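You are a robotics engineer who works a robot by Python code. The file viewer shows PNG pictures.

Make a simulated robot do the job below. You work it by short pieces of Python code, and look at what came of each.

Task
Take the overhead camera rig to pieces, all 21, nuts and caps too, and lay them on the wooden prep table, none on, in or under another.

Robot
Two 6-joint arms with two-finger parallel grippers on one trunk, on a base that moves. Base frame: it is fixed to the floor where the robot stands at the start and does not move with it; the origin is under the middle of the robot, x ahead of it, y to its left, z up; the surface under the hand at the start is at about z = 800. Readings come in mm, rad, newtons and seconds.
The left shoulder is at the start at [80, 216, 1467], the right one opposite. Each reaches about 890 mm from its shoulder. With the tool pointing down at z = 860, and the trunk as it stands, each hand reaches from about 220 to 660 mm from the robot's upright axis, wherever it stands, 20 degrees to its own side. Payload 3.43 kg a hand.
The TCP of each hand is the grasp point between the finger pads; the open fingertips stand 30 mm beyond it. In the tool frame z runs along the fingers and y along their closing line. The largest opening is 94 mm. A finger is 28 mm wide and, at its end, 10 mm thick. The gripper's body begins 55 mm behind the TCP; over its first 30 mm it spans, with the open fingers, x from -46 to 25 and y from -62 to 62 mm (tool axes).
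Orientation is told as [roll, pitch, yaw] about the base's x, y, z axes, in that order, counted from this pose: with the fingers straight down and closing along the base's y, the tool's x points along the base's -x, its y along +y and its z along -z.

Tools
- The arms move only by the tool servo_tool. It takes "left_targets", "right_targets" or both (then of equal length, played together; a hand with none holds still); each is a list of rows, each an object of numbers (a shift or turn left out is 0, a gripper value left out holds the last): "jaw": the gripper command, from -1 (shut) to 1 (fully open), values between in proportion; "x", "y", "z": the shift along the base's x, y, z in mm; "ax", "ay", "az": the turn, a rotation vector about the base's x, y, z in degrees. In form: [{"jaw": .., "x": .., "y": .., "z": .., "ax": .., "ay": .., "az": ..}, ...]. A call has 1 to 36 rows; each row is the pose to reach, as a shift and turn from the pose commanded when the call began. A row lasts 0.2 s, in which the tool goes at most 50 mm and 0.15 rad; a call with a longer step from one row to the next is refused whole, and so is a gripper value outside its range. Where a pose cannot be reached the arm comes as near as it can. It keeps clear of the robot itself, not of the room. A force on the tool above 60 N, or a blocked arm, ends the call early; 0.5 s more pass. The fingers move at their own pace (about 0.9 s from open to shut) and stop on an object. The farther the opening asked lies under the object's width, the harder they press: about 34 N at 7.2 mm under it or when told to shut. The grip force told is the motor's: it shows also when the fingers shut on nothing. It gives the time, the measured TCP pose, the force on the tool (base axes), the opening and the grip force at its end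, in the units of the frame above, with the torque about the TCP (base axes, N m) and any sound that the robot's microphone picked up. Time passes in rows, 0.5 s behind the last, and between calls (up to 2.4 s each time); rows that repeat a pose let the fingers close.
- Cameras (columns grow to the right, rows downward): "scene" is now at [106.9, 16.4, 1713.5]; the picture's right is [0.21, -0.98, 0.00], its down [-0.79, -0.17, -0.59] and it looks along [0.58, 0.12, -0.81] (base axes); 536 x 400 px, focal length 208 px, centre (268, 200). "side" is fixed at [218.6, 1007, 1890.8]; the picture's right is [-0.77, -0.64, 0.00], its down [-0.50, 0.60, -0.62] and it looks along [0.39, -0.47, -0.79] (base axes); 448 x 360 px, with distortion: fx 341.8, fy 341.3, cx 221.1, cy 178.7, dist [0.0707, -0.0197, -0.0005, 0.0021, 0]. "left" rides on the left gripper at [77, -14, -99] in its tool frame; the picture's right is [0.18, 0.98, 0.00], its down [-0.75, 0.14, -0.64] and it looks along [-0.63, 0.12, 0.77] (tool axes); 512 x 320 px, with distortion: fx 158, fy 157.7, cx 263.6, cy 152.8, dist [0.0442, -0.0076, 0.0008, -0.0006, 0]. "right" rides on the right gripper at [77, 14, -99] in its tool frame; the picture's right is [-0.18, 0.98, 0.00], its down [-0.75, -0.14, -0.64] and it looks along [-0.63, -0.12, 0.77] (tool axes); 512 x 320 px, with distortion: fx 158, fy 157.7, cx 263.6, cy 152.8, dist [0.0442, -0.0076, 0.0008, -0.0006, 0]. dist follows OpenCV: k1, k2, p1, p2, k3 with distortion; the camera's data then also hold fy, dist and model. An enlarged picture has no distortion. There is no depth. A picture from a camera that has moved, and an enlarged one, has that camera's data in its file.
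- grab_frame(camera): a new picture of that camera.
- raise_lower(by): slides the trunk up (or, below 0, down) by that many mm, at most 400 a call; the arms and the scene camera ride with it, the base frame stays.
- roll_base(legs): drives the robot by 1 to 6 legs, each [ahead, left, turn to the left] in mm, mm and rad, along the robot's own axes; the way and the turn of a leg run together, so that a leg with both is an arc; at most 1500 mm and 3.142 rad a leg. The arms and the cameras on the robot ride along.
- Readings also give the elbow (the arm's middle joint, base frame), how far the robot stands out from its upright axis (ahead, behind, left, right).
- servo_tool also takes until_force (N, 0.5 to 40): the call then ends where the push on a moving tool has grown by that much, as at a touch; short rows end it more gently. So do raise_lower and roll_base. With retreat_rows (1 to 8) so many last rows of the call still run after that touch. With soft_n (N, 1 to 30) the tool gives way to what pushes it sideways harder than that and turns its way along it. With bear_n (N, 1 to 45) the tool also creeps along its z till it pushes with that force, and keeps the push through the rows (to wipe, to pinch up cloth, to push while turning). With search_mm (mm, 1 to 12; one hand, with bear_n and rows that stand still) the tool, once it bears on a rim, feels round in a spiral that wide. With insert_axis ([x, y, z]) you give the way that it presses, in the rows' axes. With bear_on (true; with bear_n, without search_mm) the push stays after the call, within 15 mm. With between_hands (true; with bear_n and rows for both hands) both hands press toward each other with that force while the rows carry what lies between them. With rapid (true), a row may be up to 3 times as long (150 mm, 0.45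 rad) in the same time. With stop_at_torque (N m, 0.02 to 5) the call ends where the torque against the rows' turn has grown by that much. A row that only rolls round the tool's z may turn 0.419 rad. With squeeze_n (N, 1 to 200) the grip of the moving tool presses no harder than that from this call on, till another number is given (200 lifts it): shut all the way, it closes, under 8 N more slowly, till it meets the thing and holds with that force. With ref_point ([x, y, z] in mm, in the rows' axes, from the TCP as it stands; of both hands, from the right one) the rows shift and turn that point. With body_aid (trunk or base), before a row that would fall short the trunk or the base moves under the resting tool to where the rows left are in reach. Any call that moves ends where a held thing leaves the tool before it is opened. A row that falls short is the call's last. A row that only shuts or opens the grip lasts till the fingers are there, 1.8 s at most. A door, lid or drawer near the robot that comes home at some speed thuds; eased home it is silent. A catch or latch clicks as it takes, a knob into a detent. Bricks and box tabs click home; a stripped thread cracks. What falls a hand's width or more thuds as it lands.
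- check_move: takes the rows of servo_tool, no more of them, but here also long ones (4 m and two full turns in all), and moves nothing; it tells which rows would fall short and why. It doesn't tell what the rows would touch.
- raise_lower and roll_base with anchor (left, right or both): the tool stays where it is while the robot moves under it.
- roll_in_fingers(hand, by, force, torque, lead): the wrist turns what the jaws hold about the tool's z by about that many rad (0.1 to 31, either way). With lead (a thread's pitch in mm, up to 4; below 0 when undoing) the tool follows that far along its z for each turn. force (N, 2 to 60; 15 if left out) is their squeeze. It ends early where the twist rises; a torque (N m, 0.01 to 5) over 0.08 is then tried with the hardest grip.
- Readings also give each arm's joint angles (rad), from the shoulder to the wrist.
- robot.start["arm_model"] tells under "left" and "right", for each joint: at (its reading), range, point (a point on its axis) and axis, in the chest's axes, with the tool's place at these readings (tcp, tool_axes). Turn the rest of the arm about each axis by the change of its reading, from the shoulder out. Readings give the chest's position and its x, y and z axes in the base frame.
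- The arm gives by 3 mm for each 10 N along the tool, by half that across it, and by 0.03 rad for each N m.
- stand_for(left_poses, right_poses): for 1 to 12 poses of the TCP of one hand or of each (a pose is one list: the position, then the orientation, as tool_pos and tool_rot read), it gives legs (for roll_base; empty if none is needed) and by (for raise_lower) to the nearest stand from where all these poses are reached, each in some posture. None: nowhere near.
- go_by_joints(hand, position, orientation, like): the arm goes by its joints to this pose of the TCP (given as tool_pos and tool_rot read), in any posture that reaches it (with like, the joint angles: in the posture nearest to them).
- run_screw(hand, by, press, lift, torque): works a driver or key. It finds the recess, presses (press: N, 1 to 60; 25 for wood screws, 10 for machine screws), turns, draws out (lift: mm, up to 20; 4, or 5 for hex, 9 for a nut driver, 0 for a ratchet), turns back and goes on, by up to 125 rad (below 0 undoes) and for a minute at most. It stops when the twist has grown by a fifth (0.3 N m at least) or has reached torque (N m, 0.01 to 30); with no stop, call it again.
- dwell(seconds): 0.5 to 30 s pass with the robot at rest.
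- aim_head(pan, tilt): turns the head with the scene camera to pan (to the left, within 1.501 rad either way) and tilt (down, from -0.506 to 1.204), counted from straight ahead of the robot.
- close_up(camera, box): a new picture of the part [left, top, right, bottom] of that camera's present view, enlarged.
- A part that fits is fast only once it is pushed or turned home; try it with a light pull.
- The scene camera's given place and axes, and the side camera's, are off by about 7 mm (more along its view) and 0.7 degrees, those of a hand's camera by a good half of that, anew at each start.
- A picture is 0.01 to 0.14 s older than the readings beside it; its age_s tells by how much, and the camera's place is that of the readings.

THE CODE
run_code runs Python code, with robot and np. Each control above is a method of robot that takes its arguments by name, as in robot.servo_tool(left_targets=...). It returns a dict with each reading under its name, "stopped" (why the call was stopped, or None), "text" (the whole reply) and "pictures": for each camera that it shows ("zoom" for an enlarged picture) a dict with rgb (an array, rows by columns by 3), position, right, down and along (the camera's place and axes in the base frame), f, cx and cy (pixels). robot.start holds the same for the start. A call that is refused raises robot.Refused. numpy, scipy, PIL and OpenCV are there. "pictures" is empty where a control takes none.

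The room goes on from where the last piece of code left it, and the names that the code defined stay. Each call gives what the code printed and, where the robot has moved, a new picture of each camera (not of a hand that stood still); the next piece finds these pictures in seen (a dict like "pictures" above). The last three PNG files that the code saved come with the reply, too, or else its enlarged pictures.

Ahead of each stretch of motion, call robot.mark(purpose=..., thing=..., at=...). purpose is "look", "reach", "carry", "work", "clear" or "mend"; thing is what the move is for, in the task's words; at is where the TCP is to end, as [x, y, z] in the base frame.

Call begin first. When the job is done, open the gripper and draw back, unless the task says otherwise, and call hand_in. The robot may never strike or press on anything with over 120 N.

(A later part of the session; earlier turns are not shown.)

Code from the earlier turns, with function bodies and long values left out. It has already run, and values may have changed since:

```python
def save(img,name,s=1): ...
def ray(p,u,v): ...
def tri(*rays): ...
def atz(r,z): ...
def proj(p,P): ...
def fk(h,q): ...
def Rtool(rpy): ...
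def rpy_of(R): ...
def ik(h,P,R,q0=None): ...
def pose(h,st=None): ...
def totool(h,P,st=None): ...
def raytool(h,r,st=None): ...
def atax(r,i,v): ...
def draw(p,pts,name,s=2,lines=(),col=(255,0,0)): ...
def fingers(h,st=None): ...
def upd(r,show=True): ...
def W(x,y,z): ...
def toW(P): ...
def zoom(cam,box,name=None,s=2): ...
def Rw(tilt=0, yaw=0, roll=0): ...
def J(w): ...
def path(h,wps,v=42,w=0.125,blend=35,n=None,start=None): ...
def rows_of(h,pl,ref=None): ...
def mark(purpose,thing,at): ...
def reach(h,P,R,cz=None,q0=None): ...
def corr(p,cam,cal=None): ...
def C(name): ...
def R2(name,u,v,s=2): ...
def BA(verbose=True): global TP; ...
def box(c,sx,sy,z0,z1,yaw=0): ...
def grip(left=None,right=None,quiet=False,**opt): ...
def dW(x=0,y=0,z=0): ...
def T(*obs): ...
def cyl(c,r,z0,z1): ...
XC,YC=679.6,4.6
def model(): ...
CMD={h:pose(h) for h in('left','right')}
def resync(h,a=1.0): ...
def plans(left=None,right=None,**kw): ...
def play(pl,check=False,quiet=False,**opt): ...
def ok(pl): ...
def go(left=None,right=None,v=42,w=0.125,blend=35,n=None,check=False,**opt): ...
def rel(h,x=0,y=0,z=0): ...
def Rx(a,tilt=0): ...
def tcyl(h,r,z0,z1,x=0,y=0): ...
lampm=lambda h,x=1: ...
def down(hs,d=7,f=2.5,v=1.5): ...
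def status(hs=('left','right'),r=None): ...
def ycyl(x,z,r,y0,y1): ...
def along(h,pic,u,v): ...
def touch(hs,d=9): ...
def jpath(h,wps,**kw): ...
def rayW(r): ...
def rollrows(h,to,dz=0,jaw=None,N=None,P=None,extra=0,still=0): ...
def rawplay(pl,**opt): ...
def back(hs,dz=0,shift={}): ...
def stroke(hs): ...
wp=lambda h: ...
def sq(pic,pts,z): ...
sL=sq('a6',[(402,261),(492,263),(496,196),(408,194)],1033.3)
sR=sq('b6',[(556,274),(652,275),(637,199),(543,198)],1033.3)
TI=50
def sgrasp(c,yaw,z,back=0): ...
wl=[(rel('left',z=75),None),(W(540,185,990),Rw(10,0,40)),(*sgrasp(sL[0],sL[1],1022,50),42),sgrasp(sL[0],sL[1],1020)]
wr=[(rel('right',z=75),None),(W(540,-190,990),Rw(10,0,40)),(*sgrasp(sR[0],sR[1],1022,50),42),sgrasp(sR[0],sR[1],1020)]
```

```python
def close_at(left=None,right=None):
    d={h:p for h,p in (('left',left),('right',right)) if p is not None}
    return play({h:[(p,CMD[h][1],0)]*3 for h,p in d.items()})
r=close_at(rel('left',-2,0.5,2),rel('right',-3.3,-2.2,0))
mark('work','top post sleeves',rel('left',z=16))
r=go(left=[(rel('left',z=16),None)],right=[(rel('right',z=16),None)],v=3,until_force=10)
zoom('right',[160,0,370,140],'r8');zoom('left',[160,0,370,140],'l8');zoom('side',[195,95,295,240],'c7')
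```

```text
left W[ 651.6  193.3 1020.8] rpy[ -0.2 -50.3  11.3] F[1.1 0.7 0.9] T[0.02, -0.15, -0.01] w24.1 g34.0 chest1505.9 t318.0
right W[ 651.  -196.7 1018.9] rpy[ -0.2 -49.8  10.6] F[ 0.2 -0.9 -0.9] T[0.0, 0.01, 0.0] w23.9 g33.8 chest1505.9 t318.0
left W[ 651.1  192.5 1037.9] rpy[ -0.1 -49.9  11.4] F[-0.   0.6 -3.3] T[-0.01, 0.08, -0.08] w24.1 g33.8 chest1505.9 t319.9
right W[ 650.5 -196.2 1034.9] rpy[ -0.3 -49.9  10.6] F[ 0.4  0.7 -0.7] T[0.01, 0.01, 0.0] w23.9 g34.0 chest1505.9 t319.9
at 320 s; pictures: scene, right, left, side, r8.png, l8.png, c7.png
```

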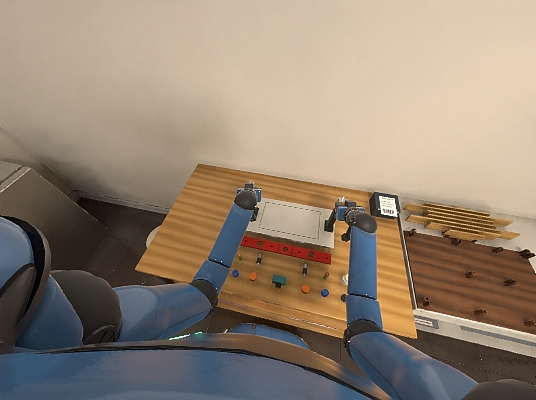

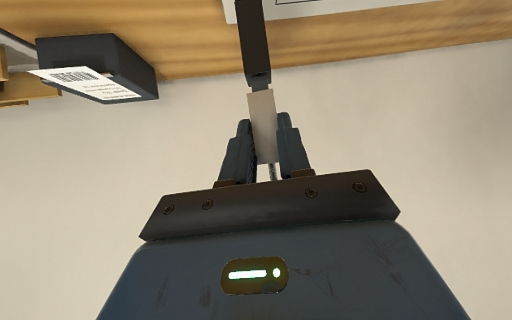

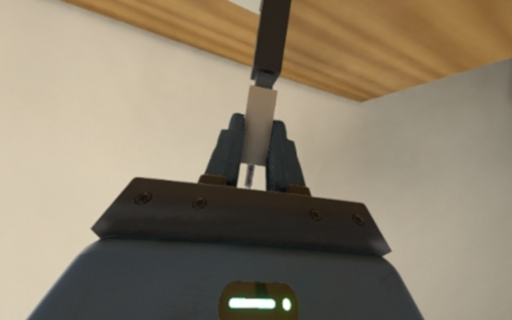

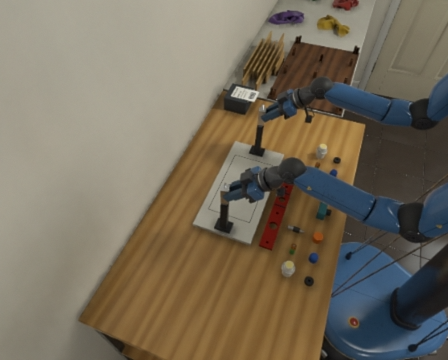

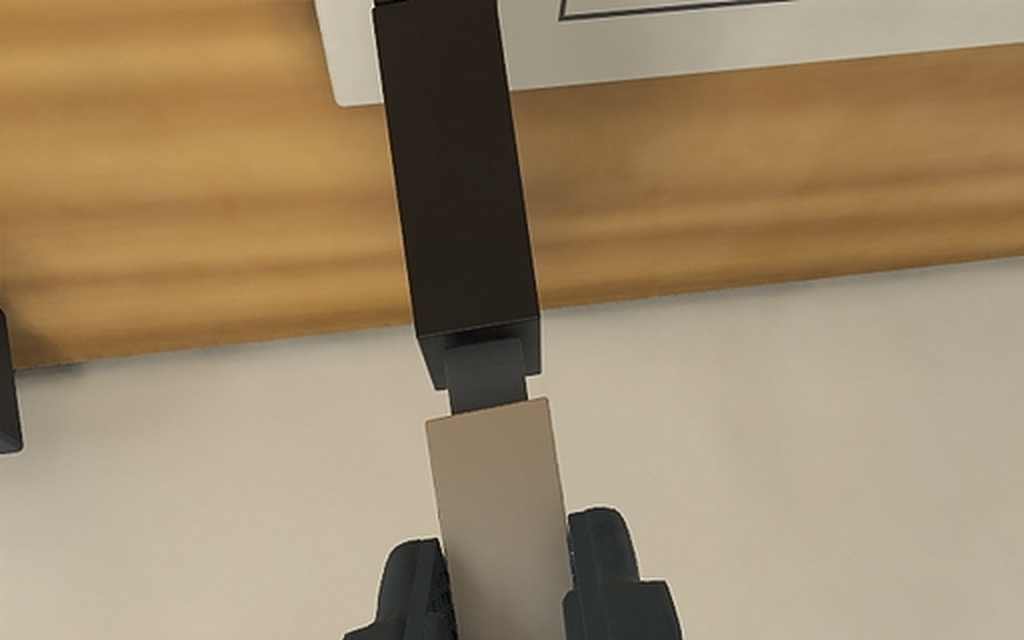

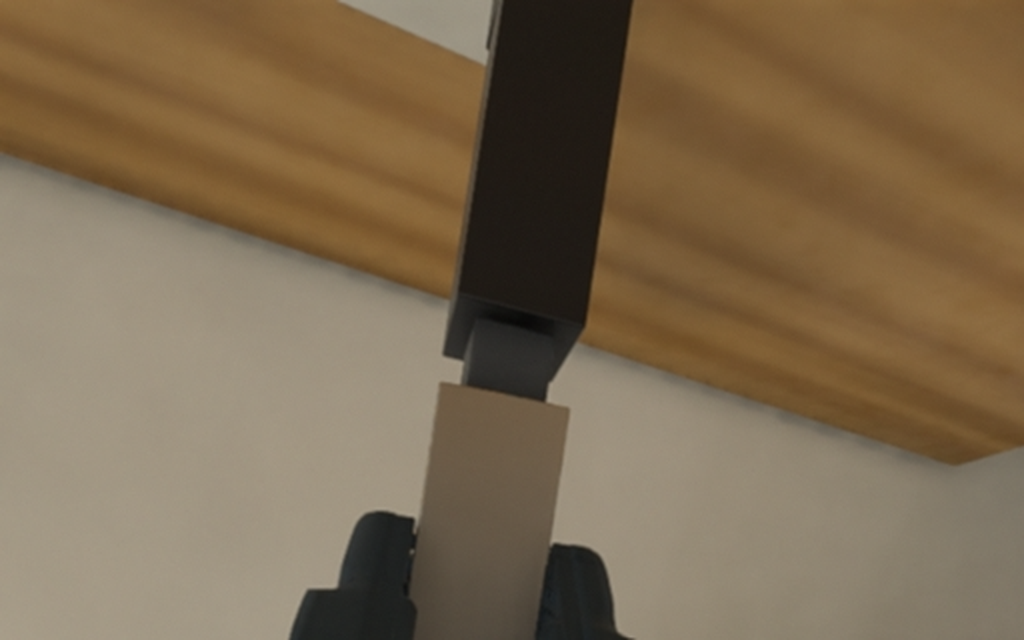

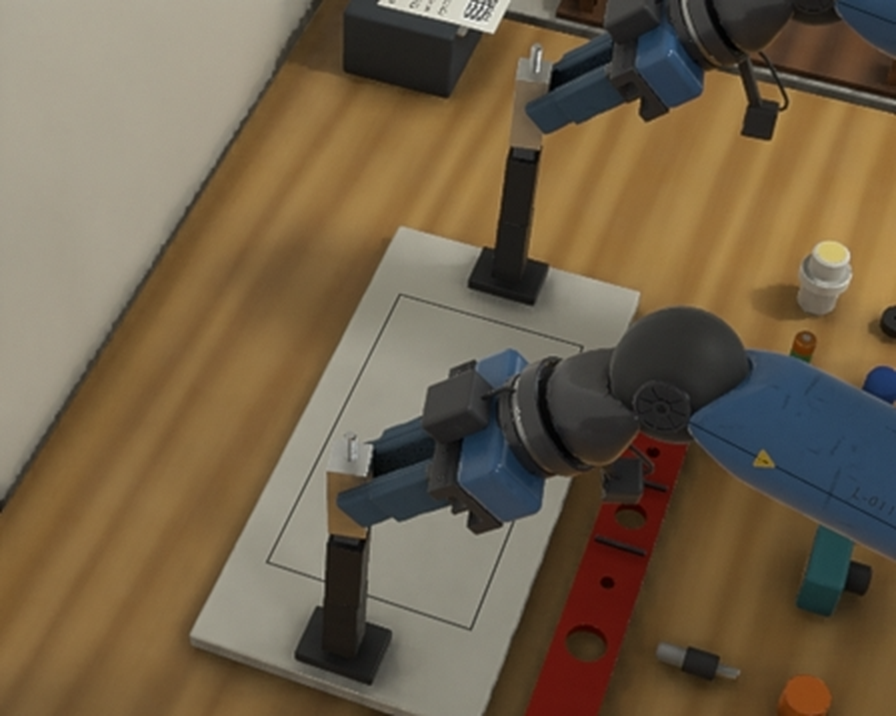

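```python
r=go(left=[(rel('left',z=20),None)],right=[(rel('right',z=20),None)],v=4,until_force=8)
zoom('right',[160,0,370,140],'r8');zoom('left',[160,0,370,140],'l8');zoom('side',[195,95,295,240],'c7')
for x,y in ((640,330),(620,400),(590,470),(600,340),(570,410),(530,480)):
    print(x,y,reach('left',W(x,y,854),Rw(TI,np.degrees(np.arctan2(y-216,x-80)))),reach('left',W(x,y,854),Rw(TI,0)))
```

```text
left W[ 651.3  194.1 1057.6] rpy[ -0.2 -50.1  11.4] F[ 0.  -0.3 -0.9] T[0.01, 0.01, -0.01] w24.1 g34.3 chest1506.0 t321.8
right W[ 650.4 -196.3 1057.1] rpy[ -0.2 -50.   10.7] F[ 0.8 -0.7 -1.1] T[-0.01, 0.03, 0.0] w23.9 g33.9 chest1506.0 t321.8
640 330 ([0.2, 0.35, 0.0, 0.68, 0.0, -0.16, -0.01], np.float64(0.0)) ([0.28, 0.37, 0.0, 0.65, 0.9, -0.27, -1.06], np.float64(0.0))
620 400 ([0.33, 0.35, 0.0, 0.69, 0.0, -0.17, -0.0], np.float64(0.0)) ([0.45, 0.41, 0.0, 0.59, 1.1, -0.38, -1.37], np.float64(0.0))
590 470 ([0.46, 0.34, 0.0, 0.7, 0.0, -0.17, -0.0], np.float64(0.0)) ([0.62, 0.48, 0.0, 0.47, 1.23, -0.5, -1.62], np.float64(0.0))
600 340 ([0.24, 0.2, 0.0, 0.91, 0.0, -0.24, -0.0], np.float64(0.0)) ([0.33, 0.22, 0.0, 0.88, 0.78, -0.36, -0.97], np.float64(0.0))
570 410 ([0.38, 0.18, 0.0, 0.95, 0.0, -0.25, -0.0], np.float64(0.0)) ([0.53, 0.23, 0.0, 0.87, 0.95, -0.49, -1.25], np.float64(0.0))
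530 480 ([0.53, 0.16, 0.0, 0.97, 0.0, -0.26, -0.0], np.float64(0.0)) ([0.73, 0.27, 0.0, 0.82, 1.04, -0.64, -1.46], np.float64(0.0))
at 322 s; pictures: scene, right, left, side, r8.png, l8.png, c7.png
```

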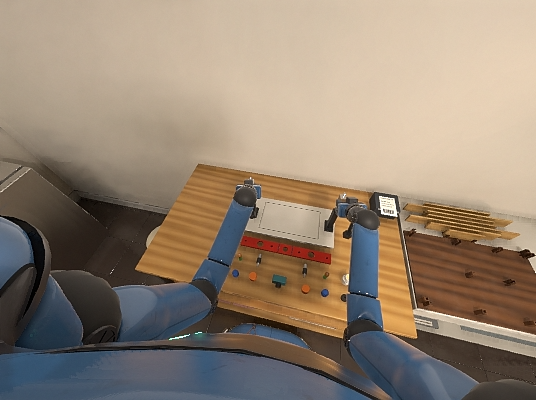

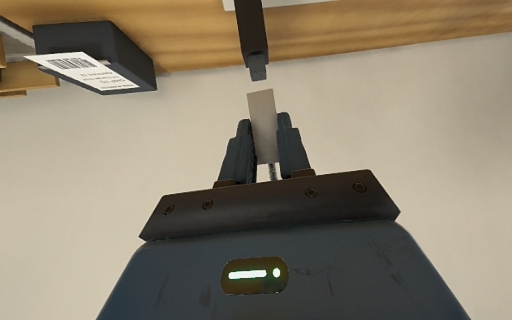

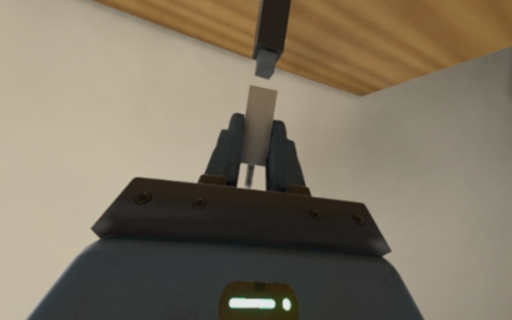

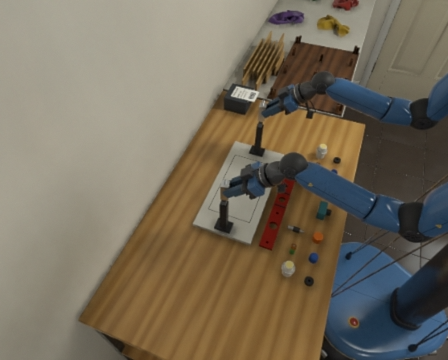

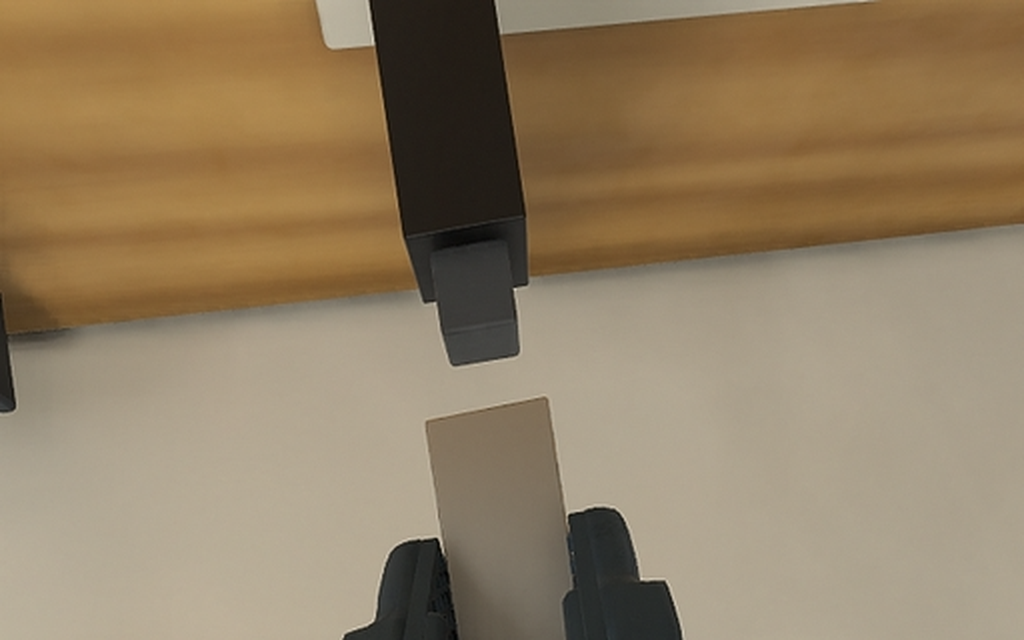

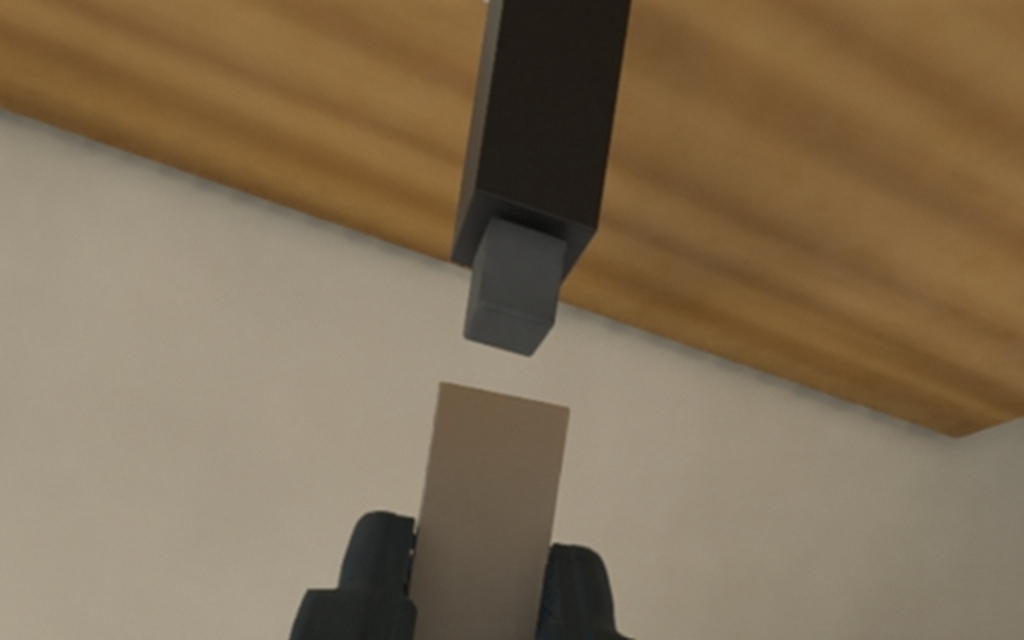

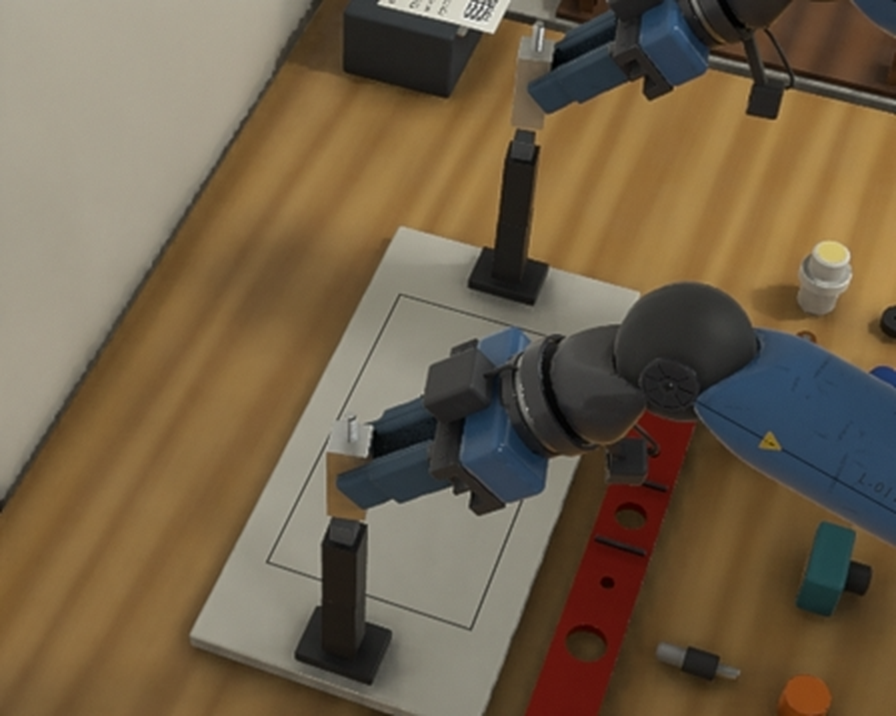

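```python
def stand(pl_,pr_,zl,zr,thing):
    def wp(h,p,z):
        c=toW(CMD[h][0]); s=1 if h=='left' else -1; R=Rw(TI,p[2])
        return [(W(c[0]-12,c[1]+s*60,max(c[2]+4,955)),None),(W(p[0],p[1],965),R),(W(p[0],p[1],z),None)]
    wl,wr=wp('left',pl_,zl),wp('right',pr_,zr); jpath('left',wl);jpath('right',wr)
    mark('carry',thing,wl[-1][0]-[0,0,4])
    r=go(left=wl,right=wr,v=36,blend=[20,20,0]); assert not r['stopped']
    return touch(['left','right'])
print(stand((560,487,15),(560,-478,-15),858,858,'top post sleeves'))
zoom('right',[160,20,370,160],'r8');zoom('left',[160,20,370,160],'l8');zoom('scene',[235,170,355,250],'a6')
```

```text
max step [0.1, 0.05, 0.0, 0.19, 0.15, 0.13, 0.17, 0.0] end [0.61, 0.28, 0.0, 0.81, 0.83, -0.36, -1.03, 0.0]
max step [0.08, 0.05, 0.0, 0.18, 0.14, 0.13, 0.16, 0.0] end [0.59, 0.26, 0.0, 0.84, 0.79, -0.36, -0.97, 0.0]
left W[ 601.2  365.  1017.7] rpy[  0.2 -50.3  13.1] F[ 0.8 -0.9 -0.5] T[0.01, 0.03, -0.03] w0.0 g25.3 chest1506.0 t323.8
right W[ 598.8 -362.9 1015. ] rpy[ -0.1 -50.   -1.7] F[-0.2  0.3 -0.7] T[-0.0, 0.06, 0.0] w23.9 g34.0 chest1506.0 t323.8
  >> ['heard: thud, thud', 'stopped in row 7 (left hand): the held thing left the tool; the commanded pose is now the measured one']
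Traceback (most recent call last):
  File "code70", line 10, in <module>
    print(stand((560,487,15),(560,-478,-15),858,858,'top post sleeves'))
          ~~~~~^^^^^^^^^^^^^^^^^^^^^^^^^^^^^^^^^^^^^^^^^^^^^^^^^^^^^^^^
  File "code70", line 8, in stand
    r=go(left=wl,right=wr,v=36,blend=[20,20,0]); assert not r['stopped']
                                                        ^^^^^^^^^^^^^^^^
AssertionError
at 324 s; pictures: scene, right, left, side
```

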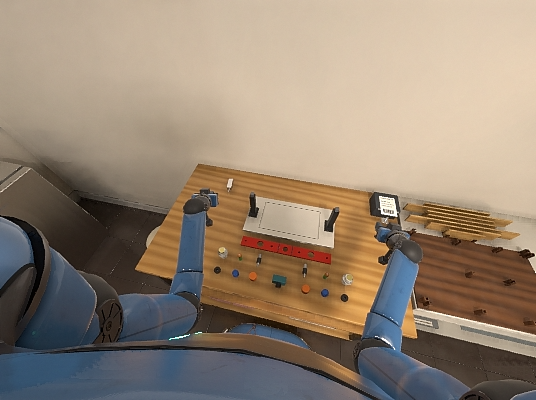

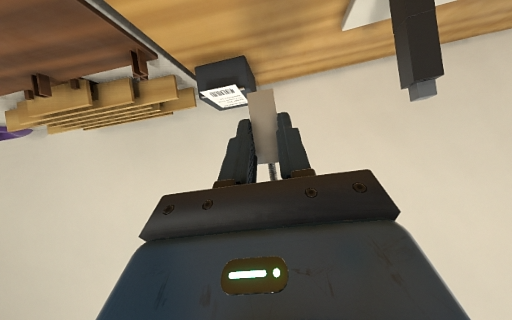

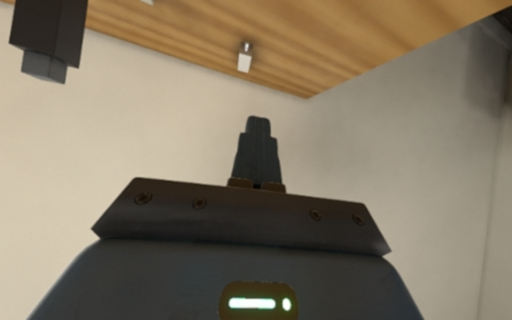

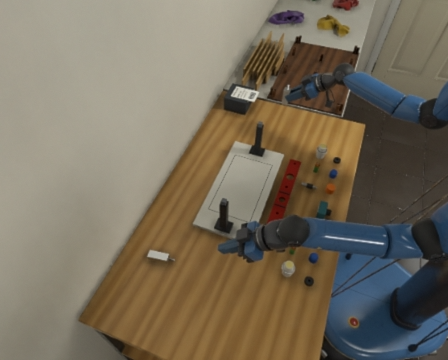

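```python
zoom('right',[160,0,370,140],'r8');zoom('side',[135,225,205,285],'c7');zoom('side',[270,65,330,120],'c8')
```

```text
at 324 s; pictures: r8.png, c7.png, c8.png
```

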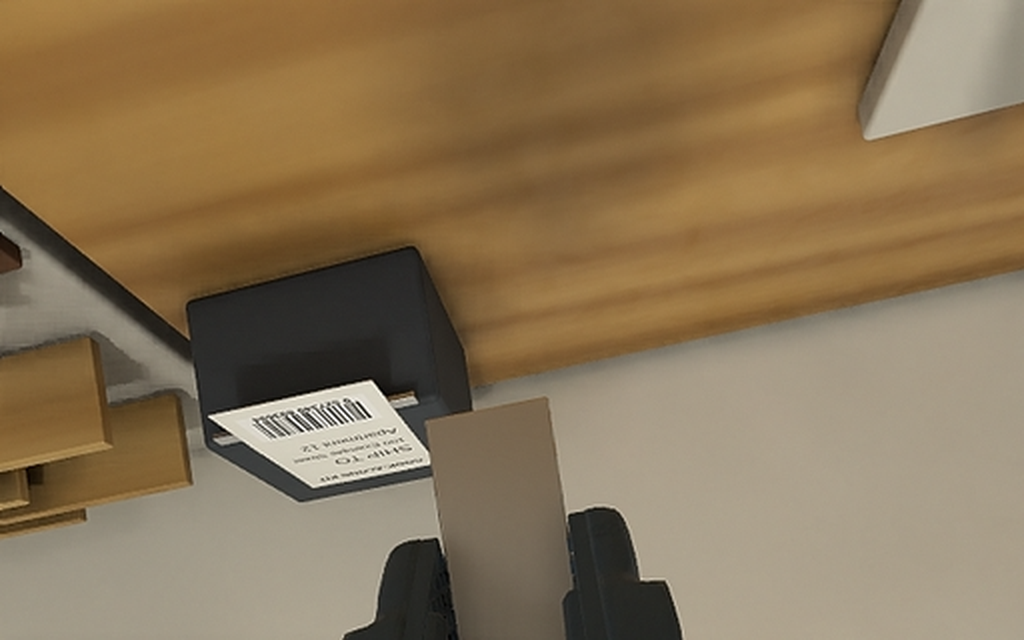

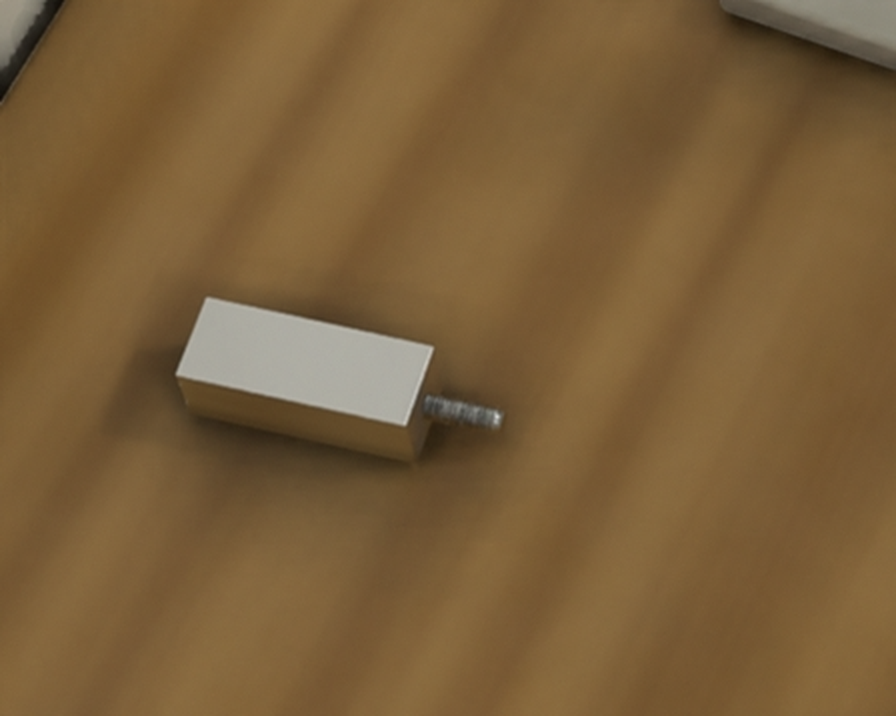

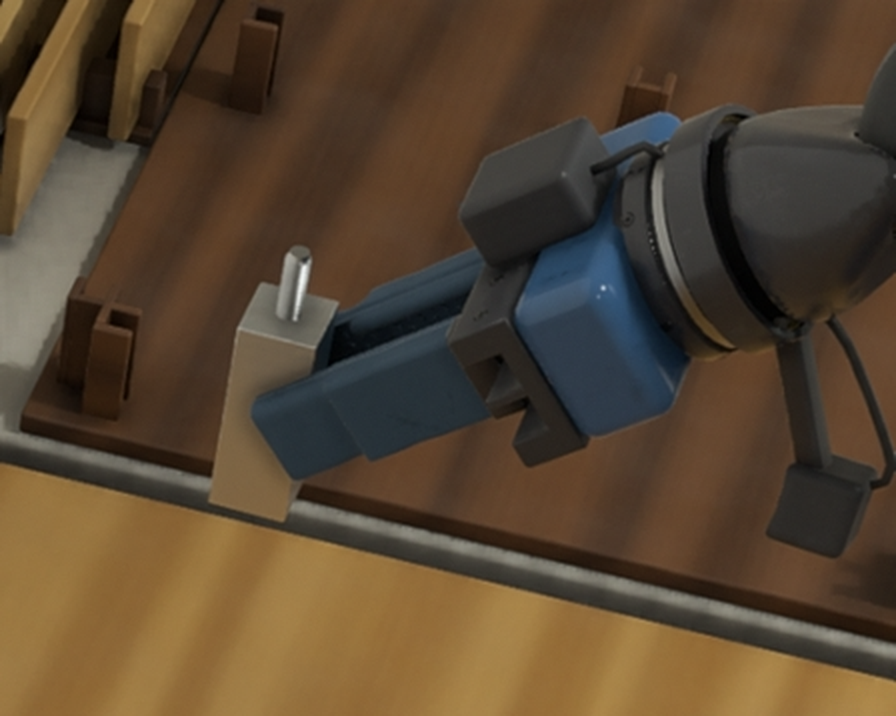

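```python
sF=sq('c7',[(406,424),(434,347),(207,297),(176,375)],824); print(sF)
mark('carry','right top post sleeve',W(560,-478,854))
r=go(right=[(W(560,-478,935),Rw(TI,-15)),(W(560,-478,858.5),None)],v=20,blend=25)
assert not r['stopped']
print(touch(['right']))
zoom('right',[160,0,370,140],'r8');zoom('scene',[210,165,290,225],'a6');zoom('scene',[312,195,362,240],'b6')
```

```text
(array([843.6, 384.5, 824. ]), np.float64(8.208519739176083), np.float64(67.42224744159442), np.float64(24.168547715246508))
right W[ 558.6 -478.4  859. ] rpy[ -0.1 -50.  -14.9] F[-0.4  0.8  0. ] T[0.03, 0.0, -0.02] w23.9 g33.7 chest1506.0 t326.9
right W[ 558.4 -479.3  853.7] rpy[ -0.1 -50.1 -14.9] F[0.9 0.7 1.1] T[0.02, -0.01, -0.03] w23.9 g34.1 chest1505.2 t328.5
  >> ["stopped in row 6 (right hand): the force on the tool changed by as much as was asked; the commanded pose now lies on the row's line, as far along as the tool got"]
True
at 329 s; pictures: scene, right, side, r8.png, a6.png, b6.png
```

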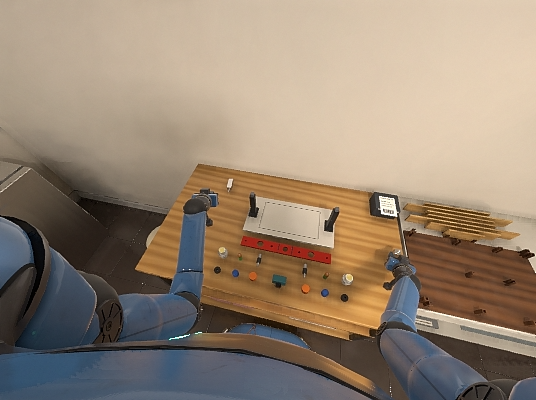

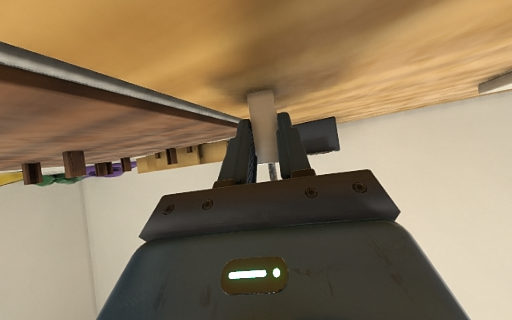

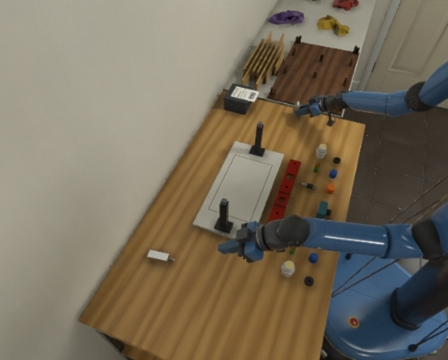

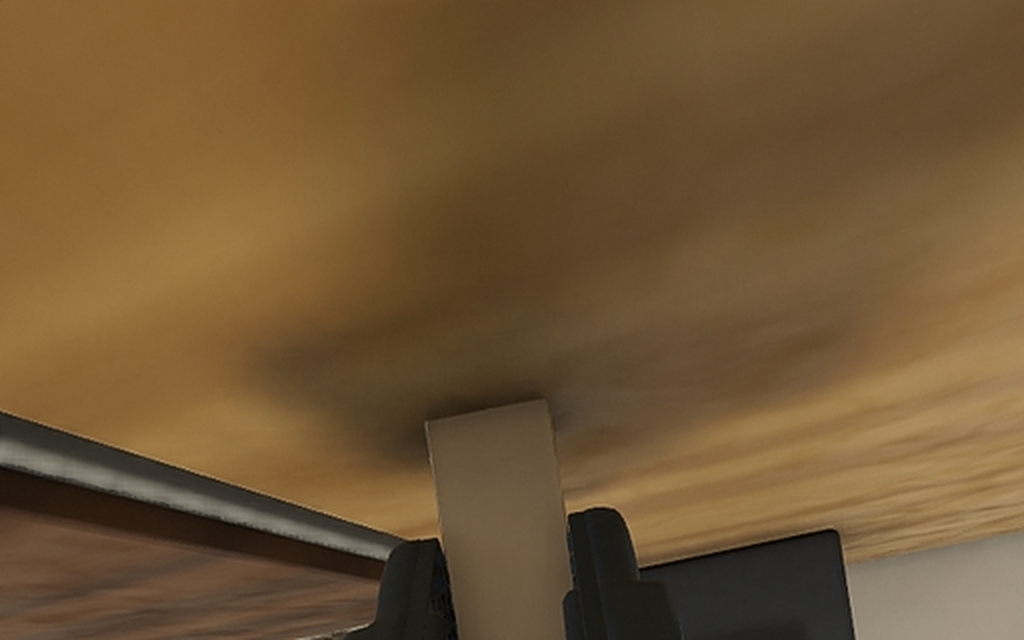

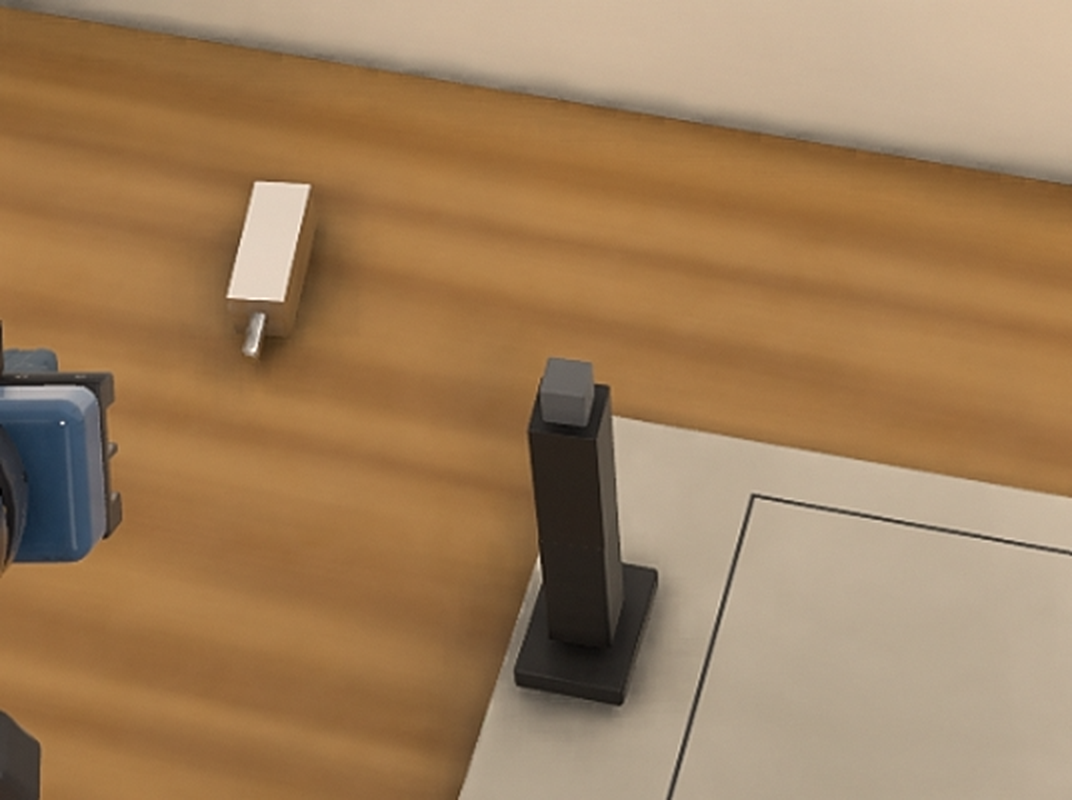

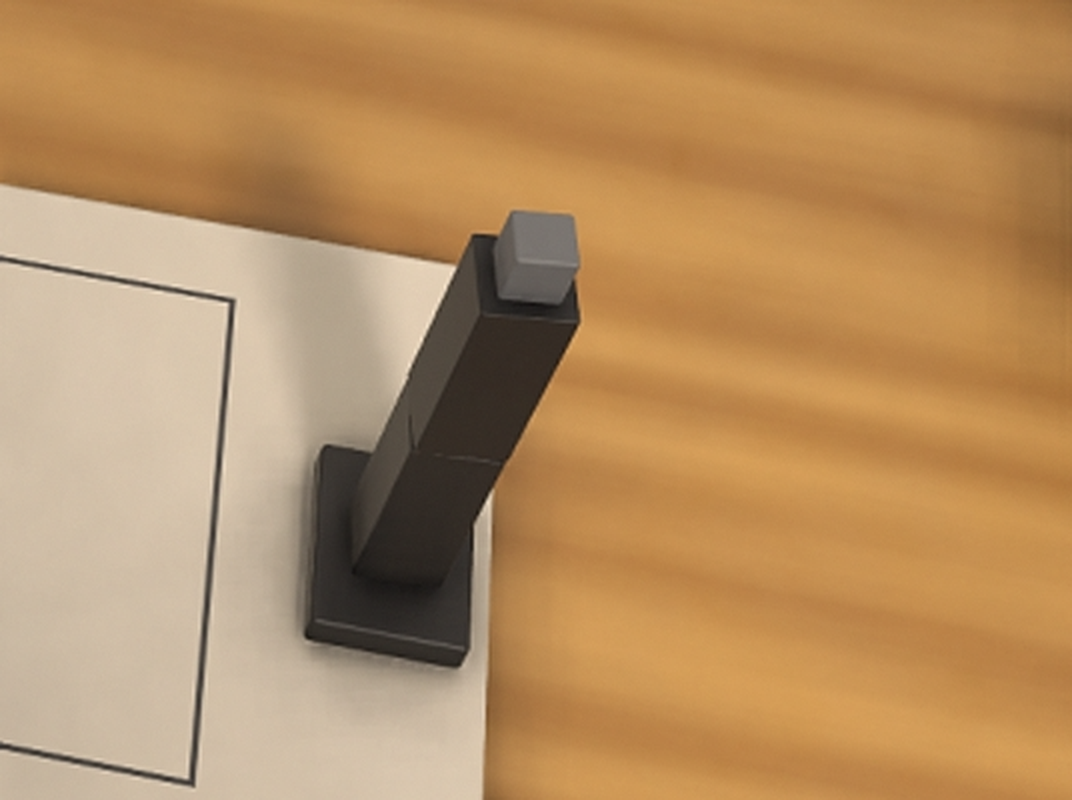

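```python
mL=sq('a6',[(528,431),(596,438),(610,386),(542,379.5)],965.4); mR=sq('b6',[(482,316),(579,322),(567,241),(472,235)],965.4); print(mL,mR)
print(sq('a6',[(541,392),(588,397),(594,362),(547,358)],985),sq('b6',[(516,260),(580,265),(573,214),(510,210)],985))
print('fallen',sq('a6',[(226,298),(285,302),(311,185),(254,181)],824))
mark('clear','right top post sleeve',W(525,-468,900))
grip(right=42,quiet=True)
wr=[(W(528,-470.5,880),None),(W(525,-455,1010),Rw(40,-12)),(W(mR[0][0],mR[0][1],1124),Rw(0,0,mR[1]),44)]
wl=[(W(630,300,1085),Rw(28,10),44),(W(mL[0][0],mL[0][1],1124),Rw(0,0,mL[1]))]
mark('reach','middle post sleeves',W(mL[0][0],mL[0][1],971))
r=go(left=wl,right=wr,blend=[15,40,0])
r=upd(robot.raise_lower(by=-105),False); status(r=r)
for h in CMD: CMD[h]=(CMD[h][0]-[0,0,105],CMD[h][1]); resync(h,.6)
zoom('right',[170,40,360,160],'r8');draw(C('r8'),[],'r8.png',lines=box(mR[0],24,24,897.5,965.4,mR[1]))
zoom('left',[170,40,360,160],'l8');draw(C('l8'),[],'l8.png',lines=box(mL[0],24,24,897.5,965.4,mL[1]))
```

```text
(array([679. , 198.5, 965.4]), np.float64(4.0414722382366115), np.float64(23.376357094893184), np.float64(24.28503566065647)) (array([ 678.3, -189.5,  965.4]), np.float64(7.910004016219936), np.float64(24.485684251404898), np.float64(23.914181624149396))
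(array([677.7, 197.6, 985. ]), np.float64(6.334767363668945), np.float64(15.292045057211748), np.float64(16.491932116090503)) (array([ 677.4, -189.1,  985. ]), np.float64(7.316648674545915), np.float64(15.132446854079065), np.float64(15.51988308383197))
fallen (array([843.6, 385.4, 824. ]), np.float64(7.952137066618809), np.float64(67.6175154728061), np.float64(25.617068475380552))
left W[ 677.3  199.8 1125.1] rpy[-0.2 -0.1  4. ] F[ 0.3 -0.5 -0.6] T[-0.01, 0.01, 0.0] w43.3 g0.1 chest1505.1 t332.6
right W[ 679.3 -188.1 1123.4] rpy[-0.1  0.3  7.6] F[-0.3  0.5 -0.2] T[0.01, 0.04, -0.01] w44.9 g0.1 chest1505.1 t332.6
left W[ 676.8  200.7 1019.9] rpy[-0.2 -0.2  4. ] F[-0.5 -0.3  0.7] T[0.02, -0.05, 0.0] w43.3 g0.0 chest1399.3 t334.4
right W[ 679.8 -189.7 1018.9] rpy[0.  0.  7.7] F[ 0.5  0.  -0.3] T[-0.01, 0.0, 0.0] w44.9 g0.0 chest1399.3 t334.4
at 334 s; pictures: scene, right, left, side, r8.png, l8.png
```

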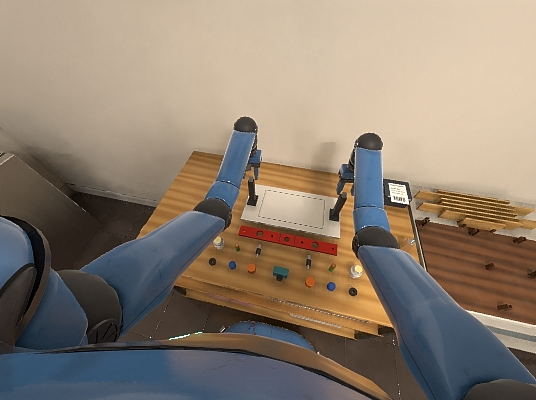

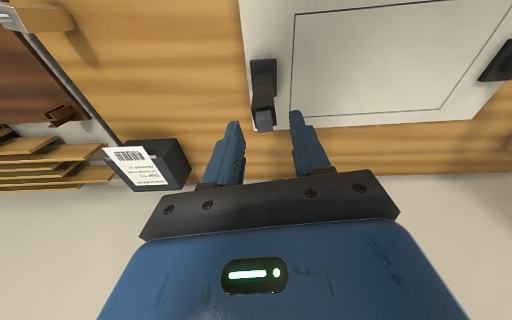

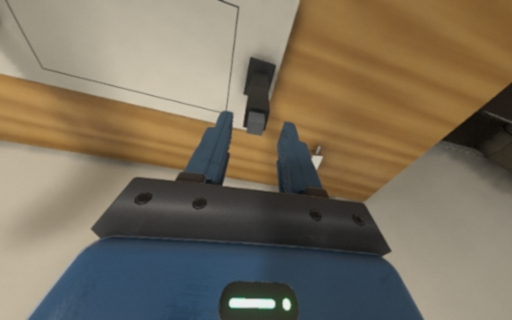

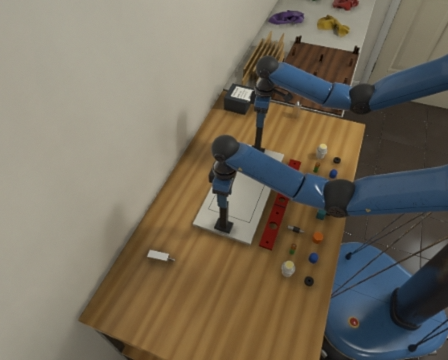

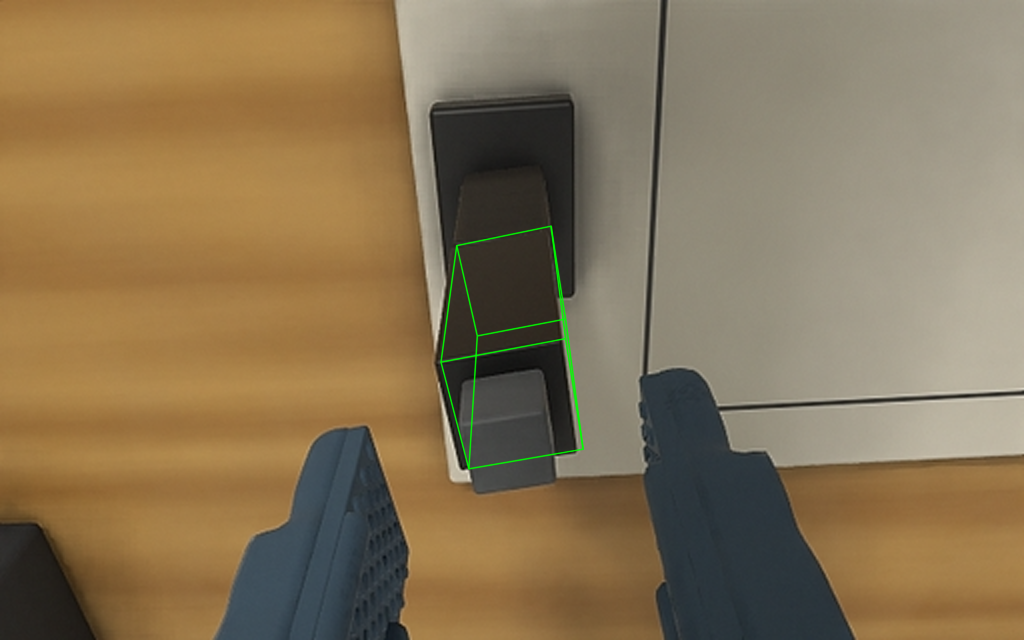

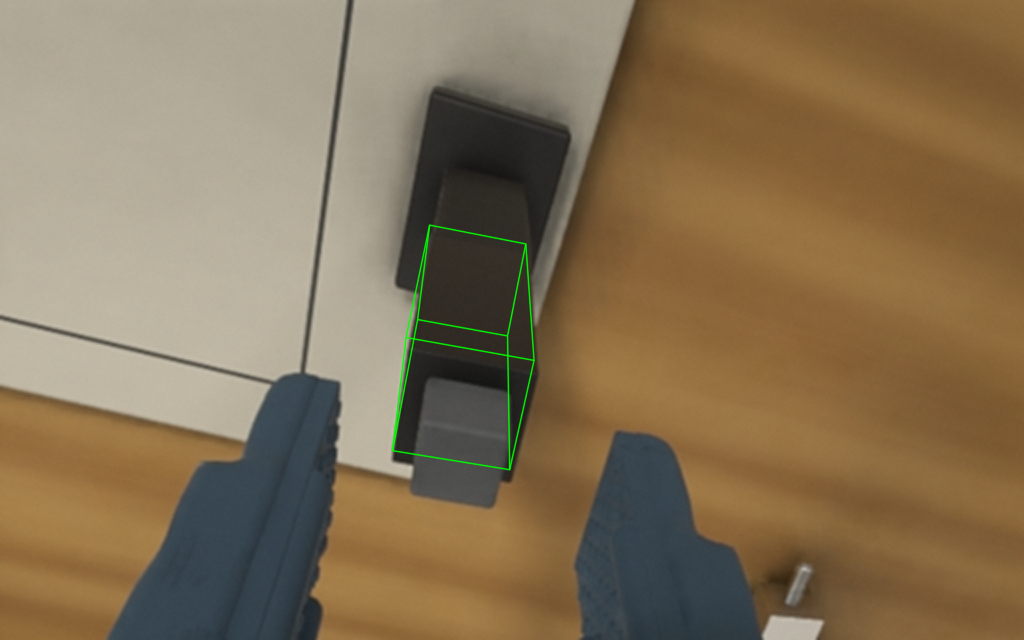

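```python
r=go(left=[(W(680.3,198.7,990),Rw(0,0,4.8),40),(W(680.3,198.7,972),None)],right=[(W(678.6,-190.2,990),Rw(0,0,7.6),40),(W(678.6,-190.2,971.5),None)],v=22,blend=8)
grip(0,0)
mark('work','middle post sleeves',rel('left',z=32))
r=go(left=[(rel('left',z=32),None)],right=[(rel('right',z=32),None)],v=5,until_force=10)
zoom('right',[170,40,360,160],'r8');zoom('left',[170,40,360,160],'l8');zoom('scene',[235,165,365,240],'a6')
```

```text
left W[680.  198.  972.7] rpy[-0.1  0.   4.5] F[ 0.5 -0.1 -0.6] T[0.02, -0.01, -0.02] w40.4 g0.0 chest1399.3 t336.4
right W[ 678.3 -189.5  970.5] rpy[0.  0.  7.7] F[ 0.5 -0.3  0.5] T[0.04, 0.01, 0.0] w40.1 g0.0 chest1399.3 t336.4
left W[680.4 198.3 972.4] rpy[-0.1  0.1  5. ] F[-0.2  0.4  0.4] T[0.03, -0.02, 0.01] w24.3 g34.3 chest1399.3 t337.3
right W[ 678.7 -190.   970.8] rpy[-0.1 -0.1  7.6] F[ 0.8 -1.1  1. ] T[-0.08, -0.09, -0.03] w24.4 g34.1 chest1399.3 t337.3
left W[ 679.3  200.  1004.1] rpy[-0.1  0.1  5. ] F[-0.1  0.1 -0.4] T[-0.0, -0.01, -0.03] w24.3 g34.1 chest1399.3 t339.4
right W[ 678.1 -190.4 1001.7] rpy[0.  0.  7.7] F[-0.6 -0.6 -0.1] T[-0.0, 0.02, 0.0] w24.1 g34.3 chest1399.3 t339.4
at 339 s; pictures: scene, right, left, side, r8.png, l8.png, a6.png
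```

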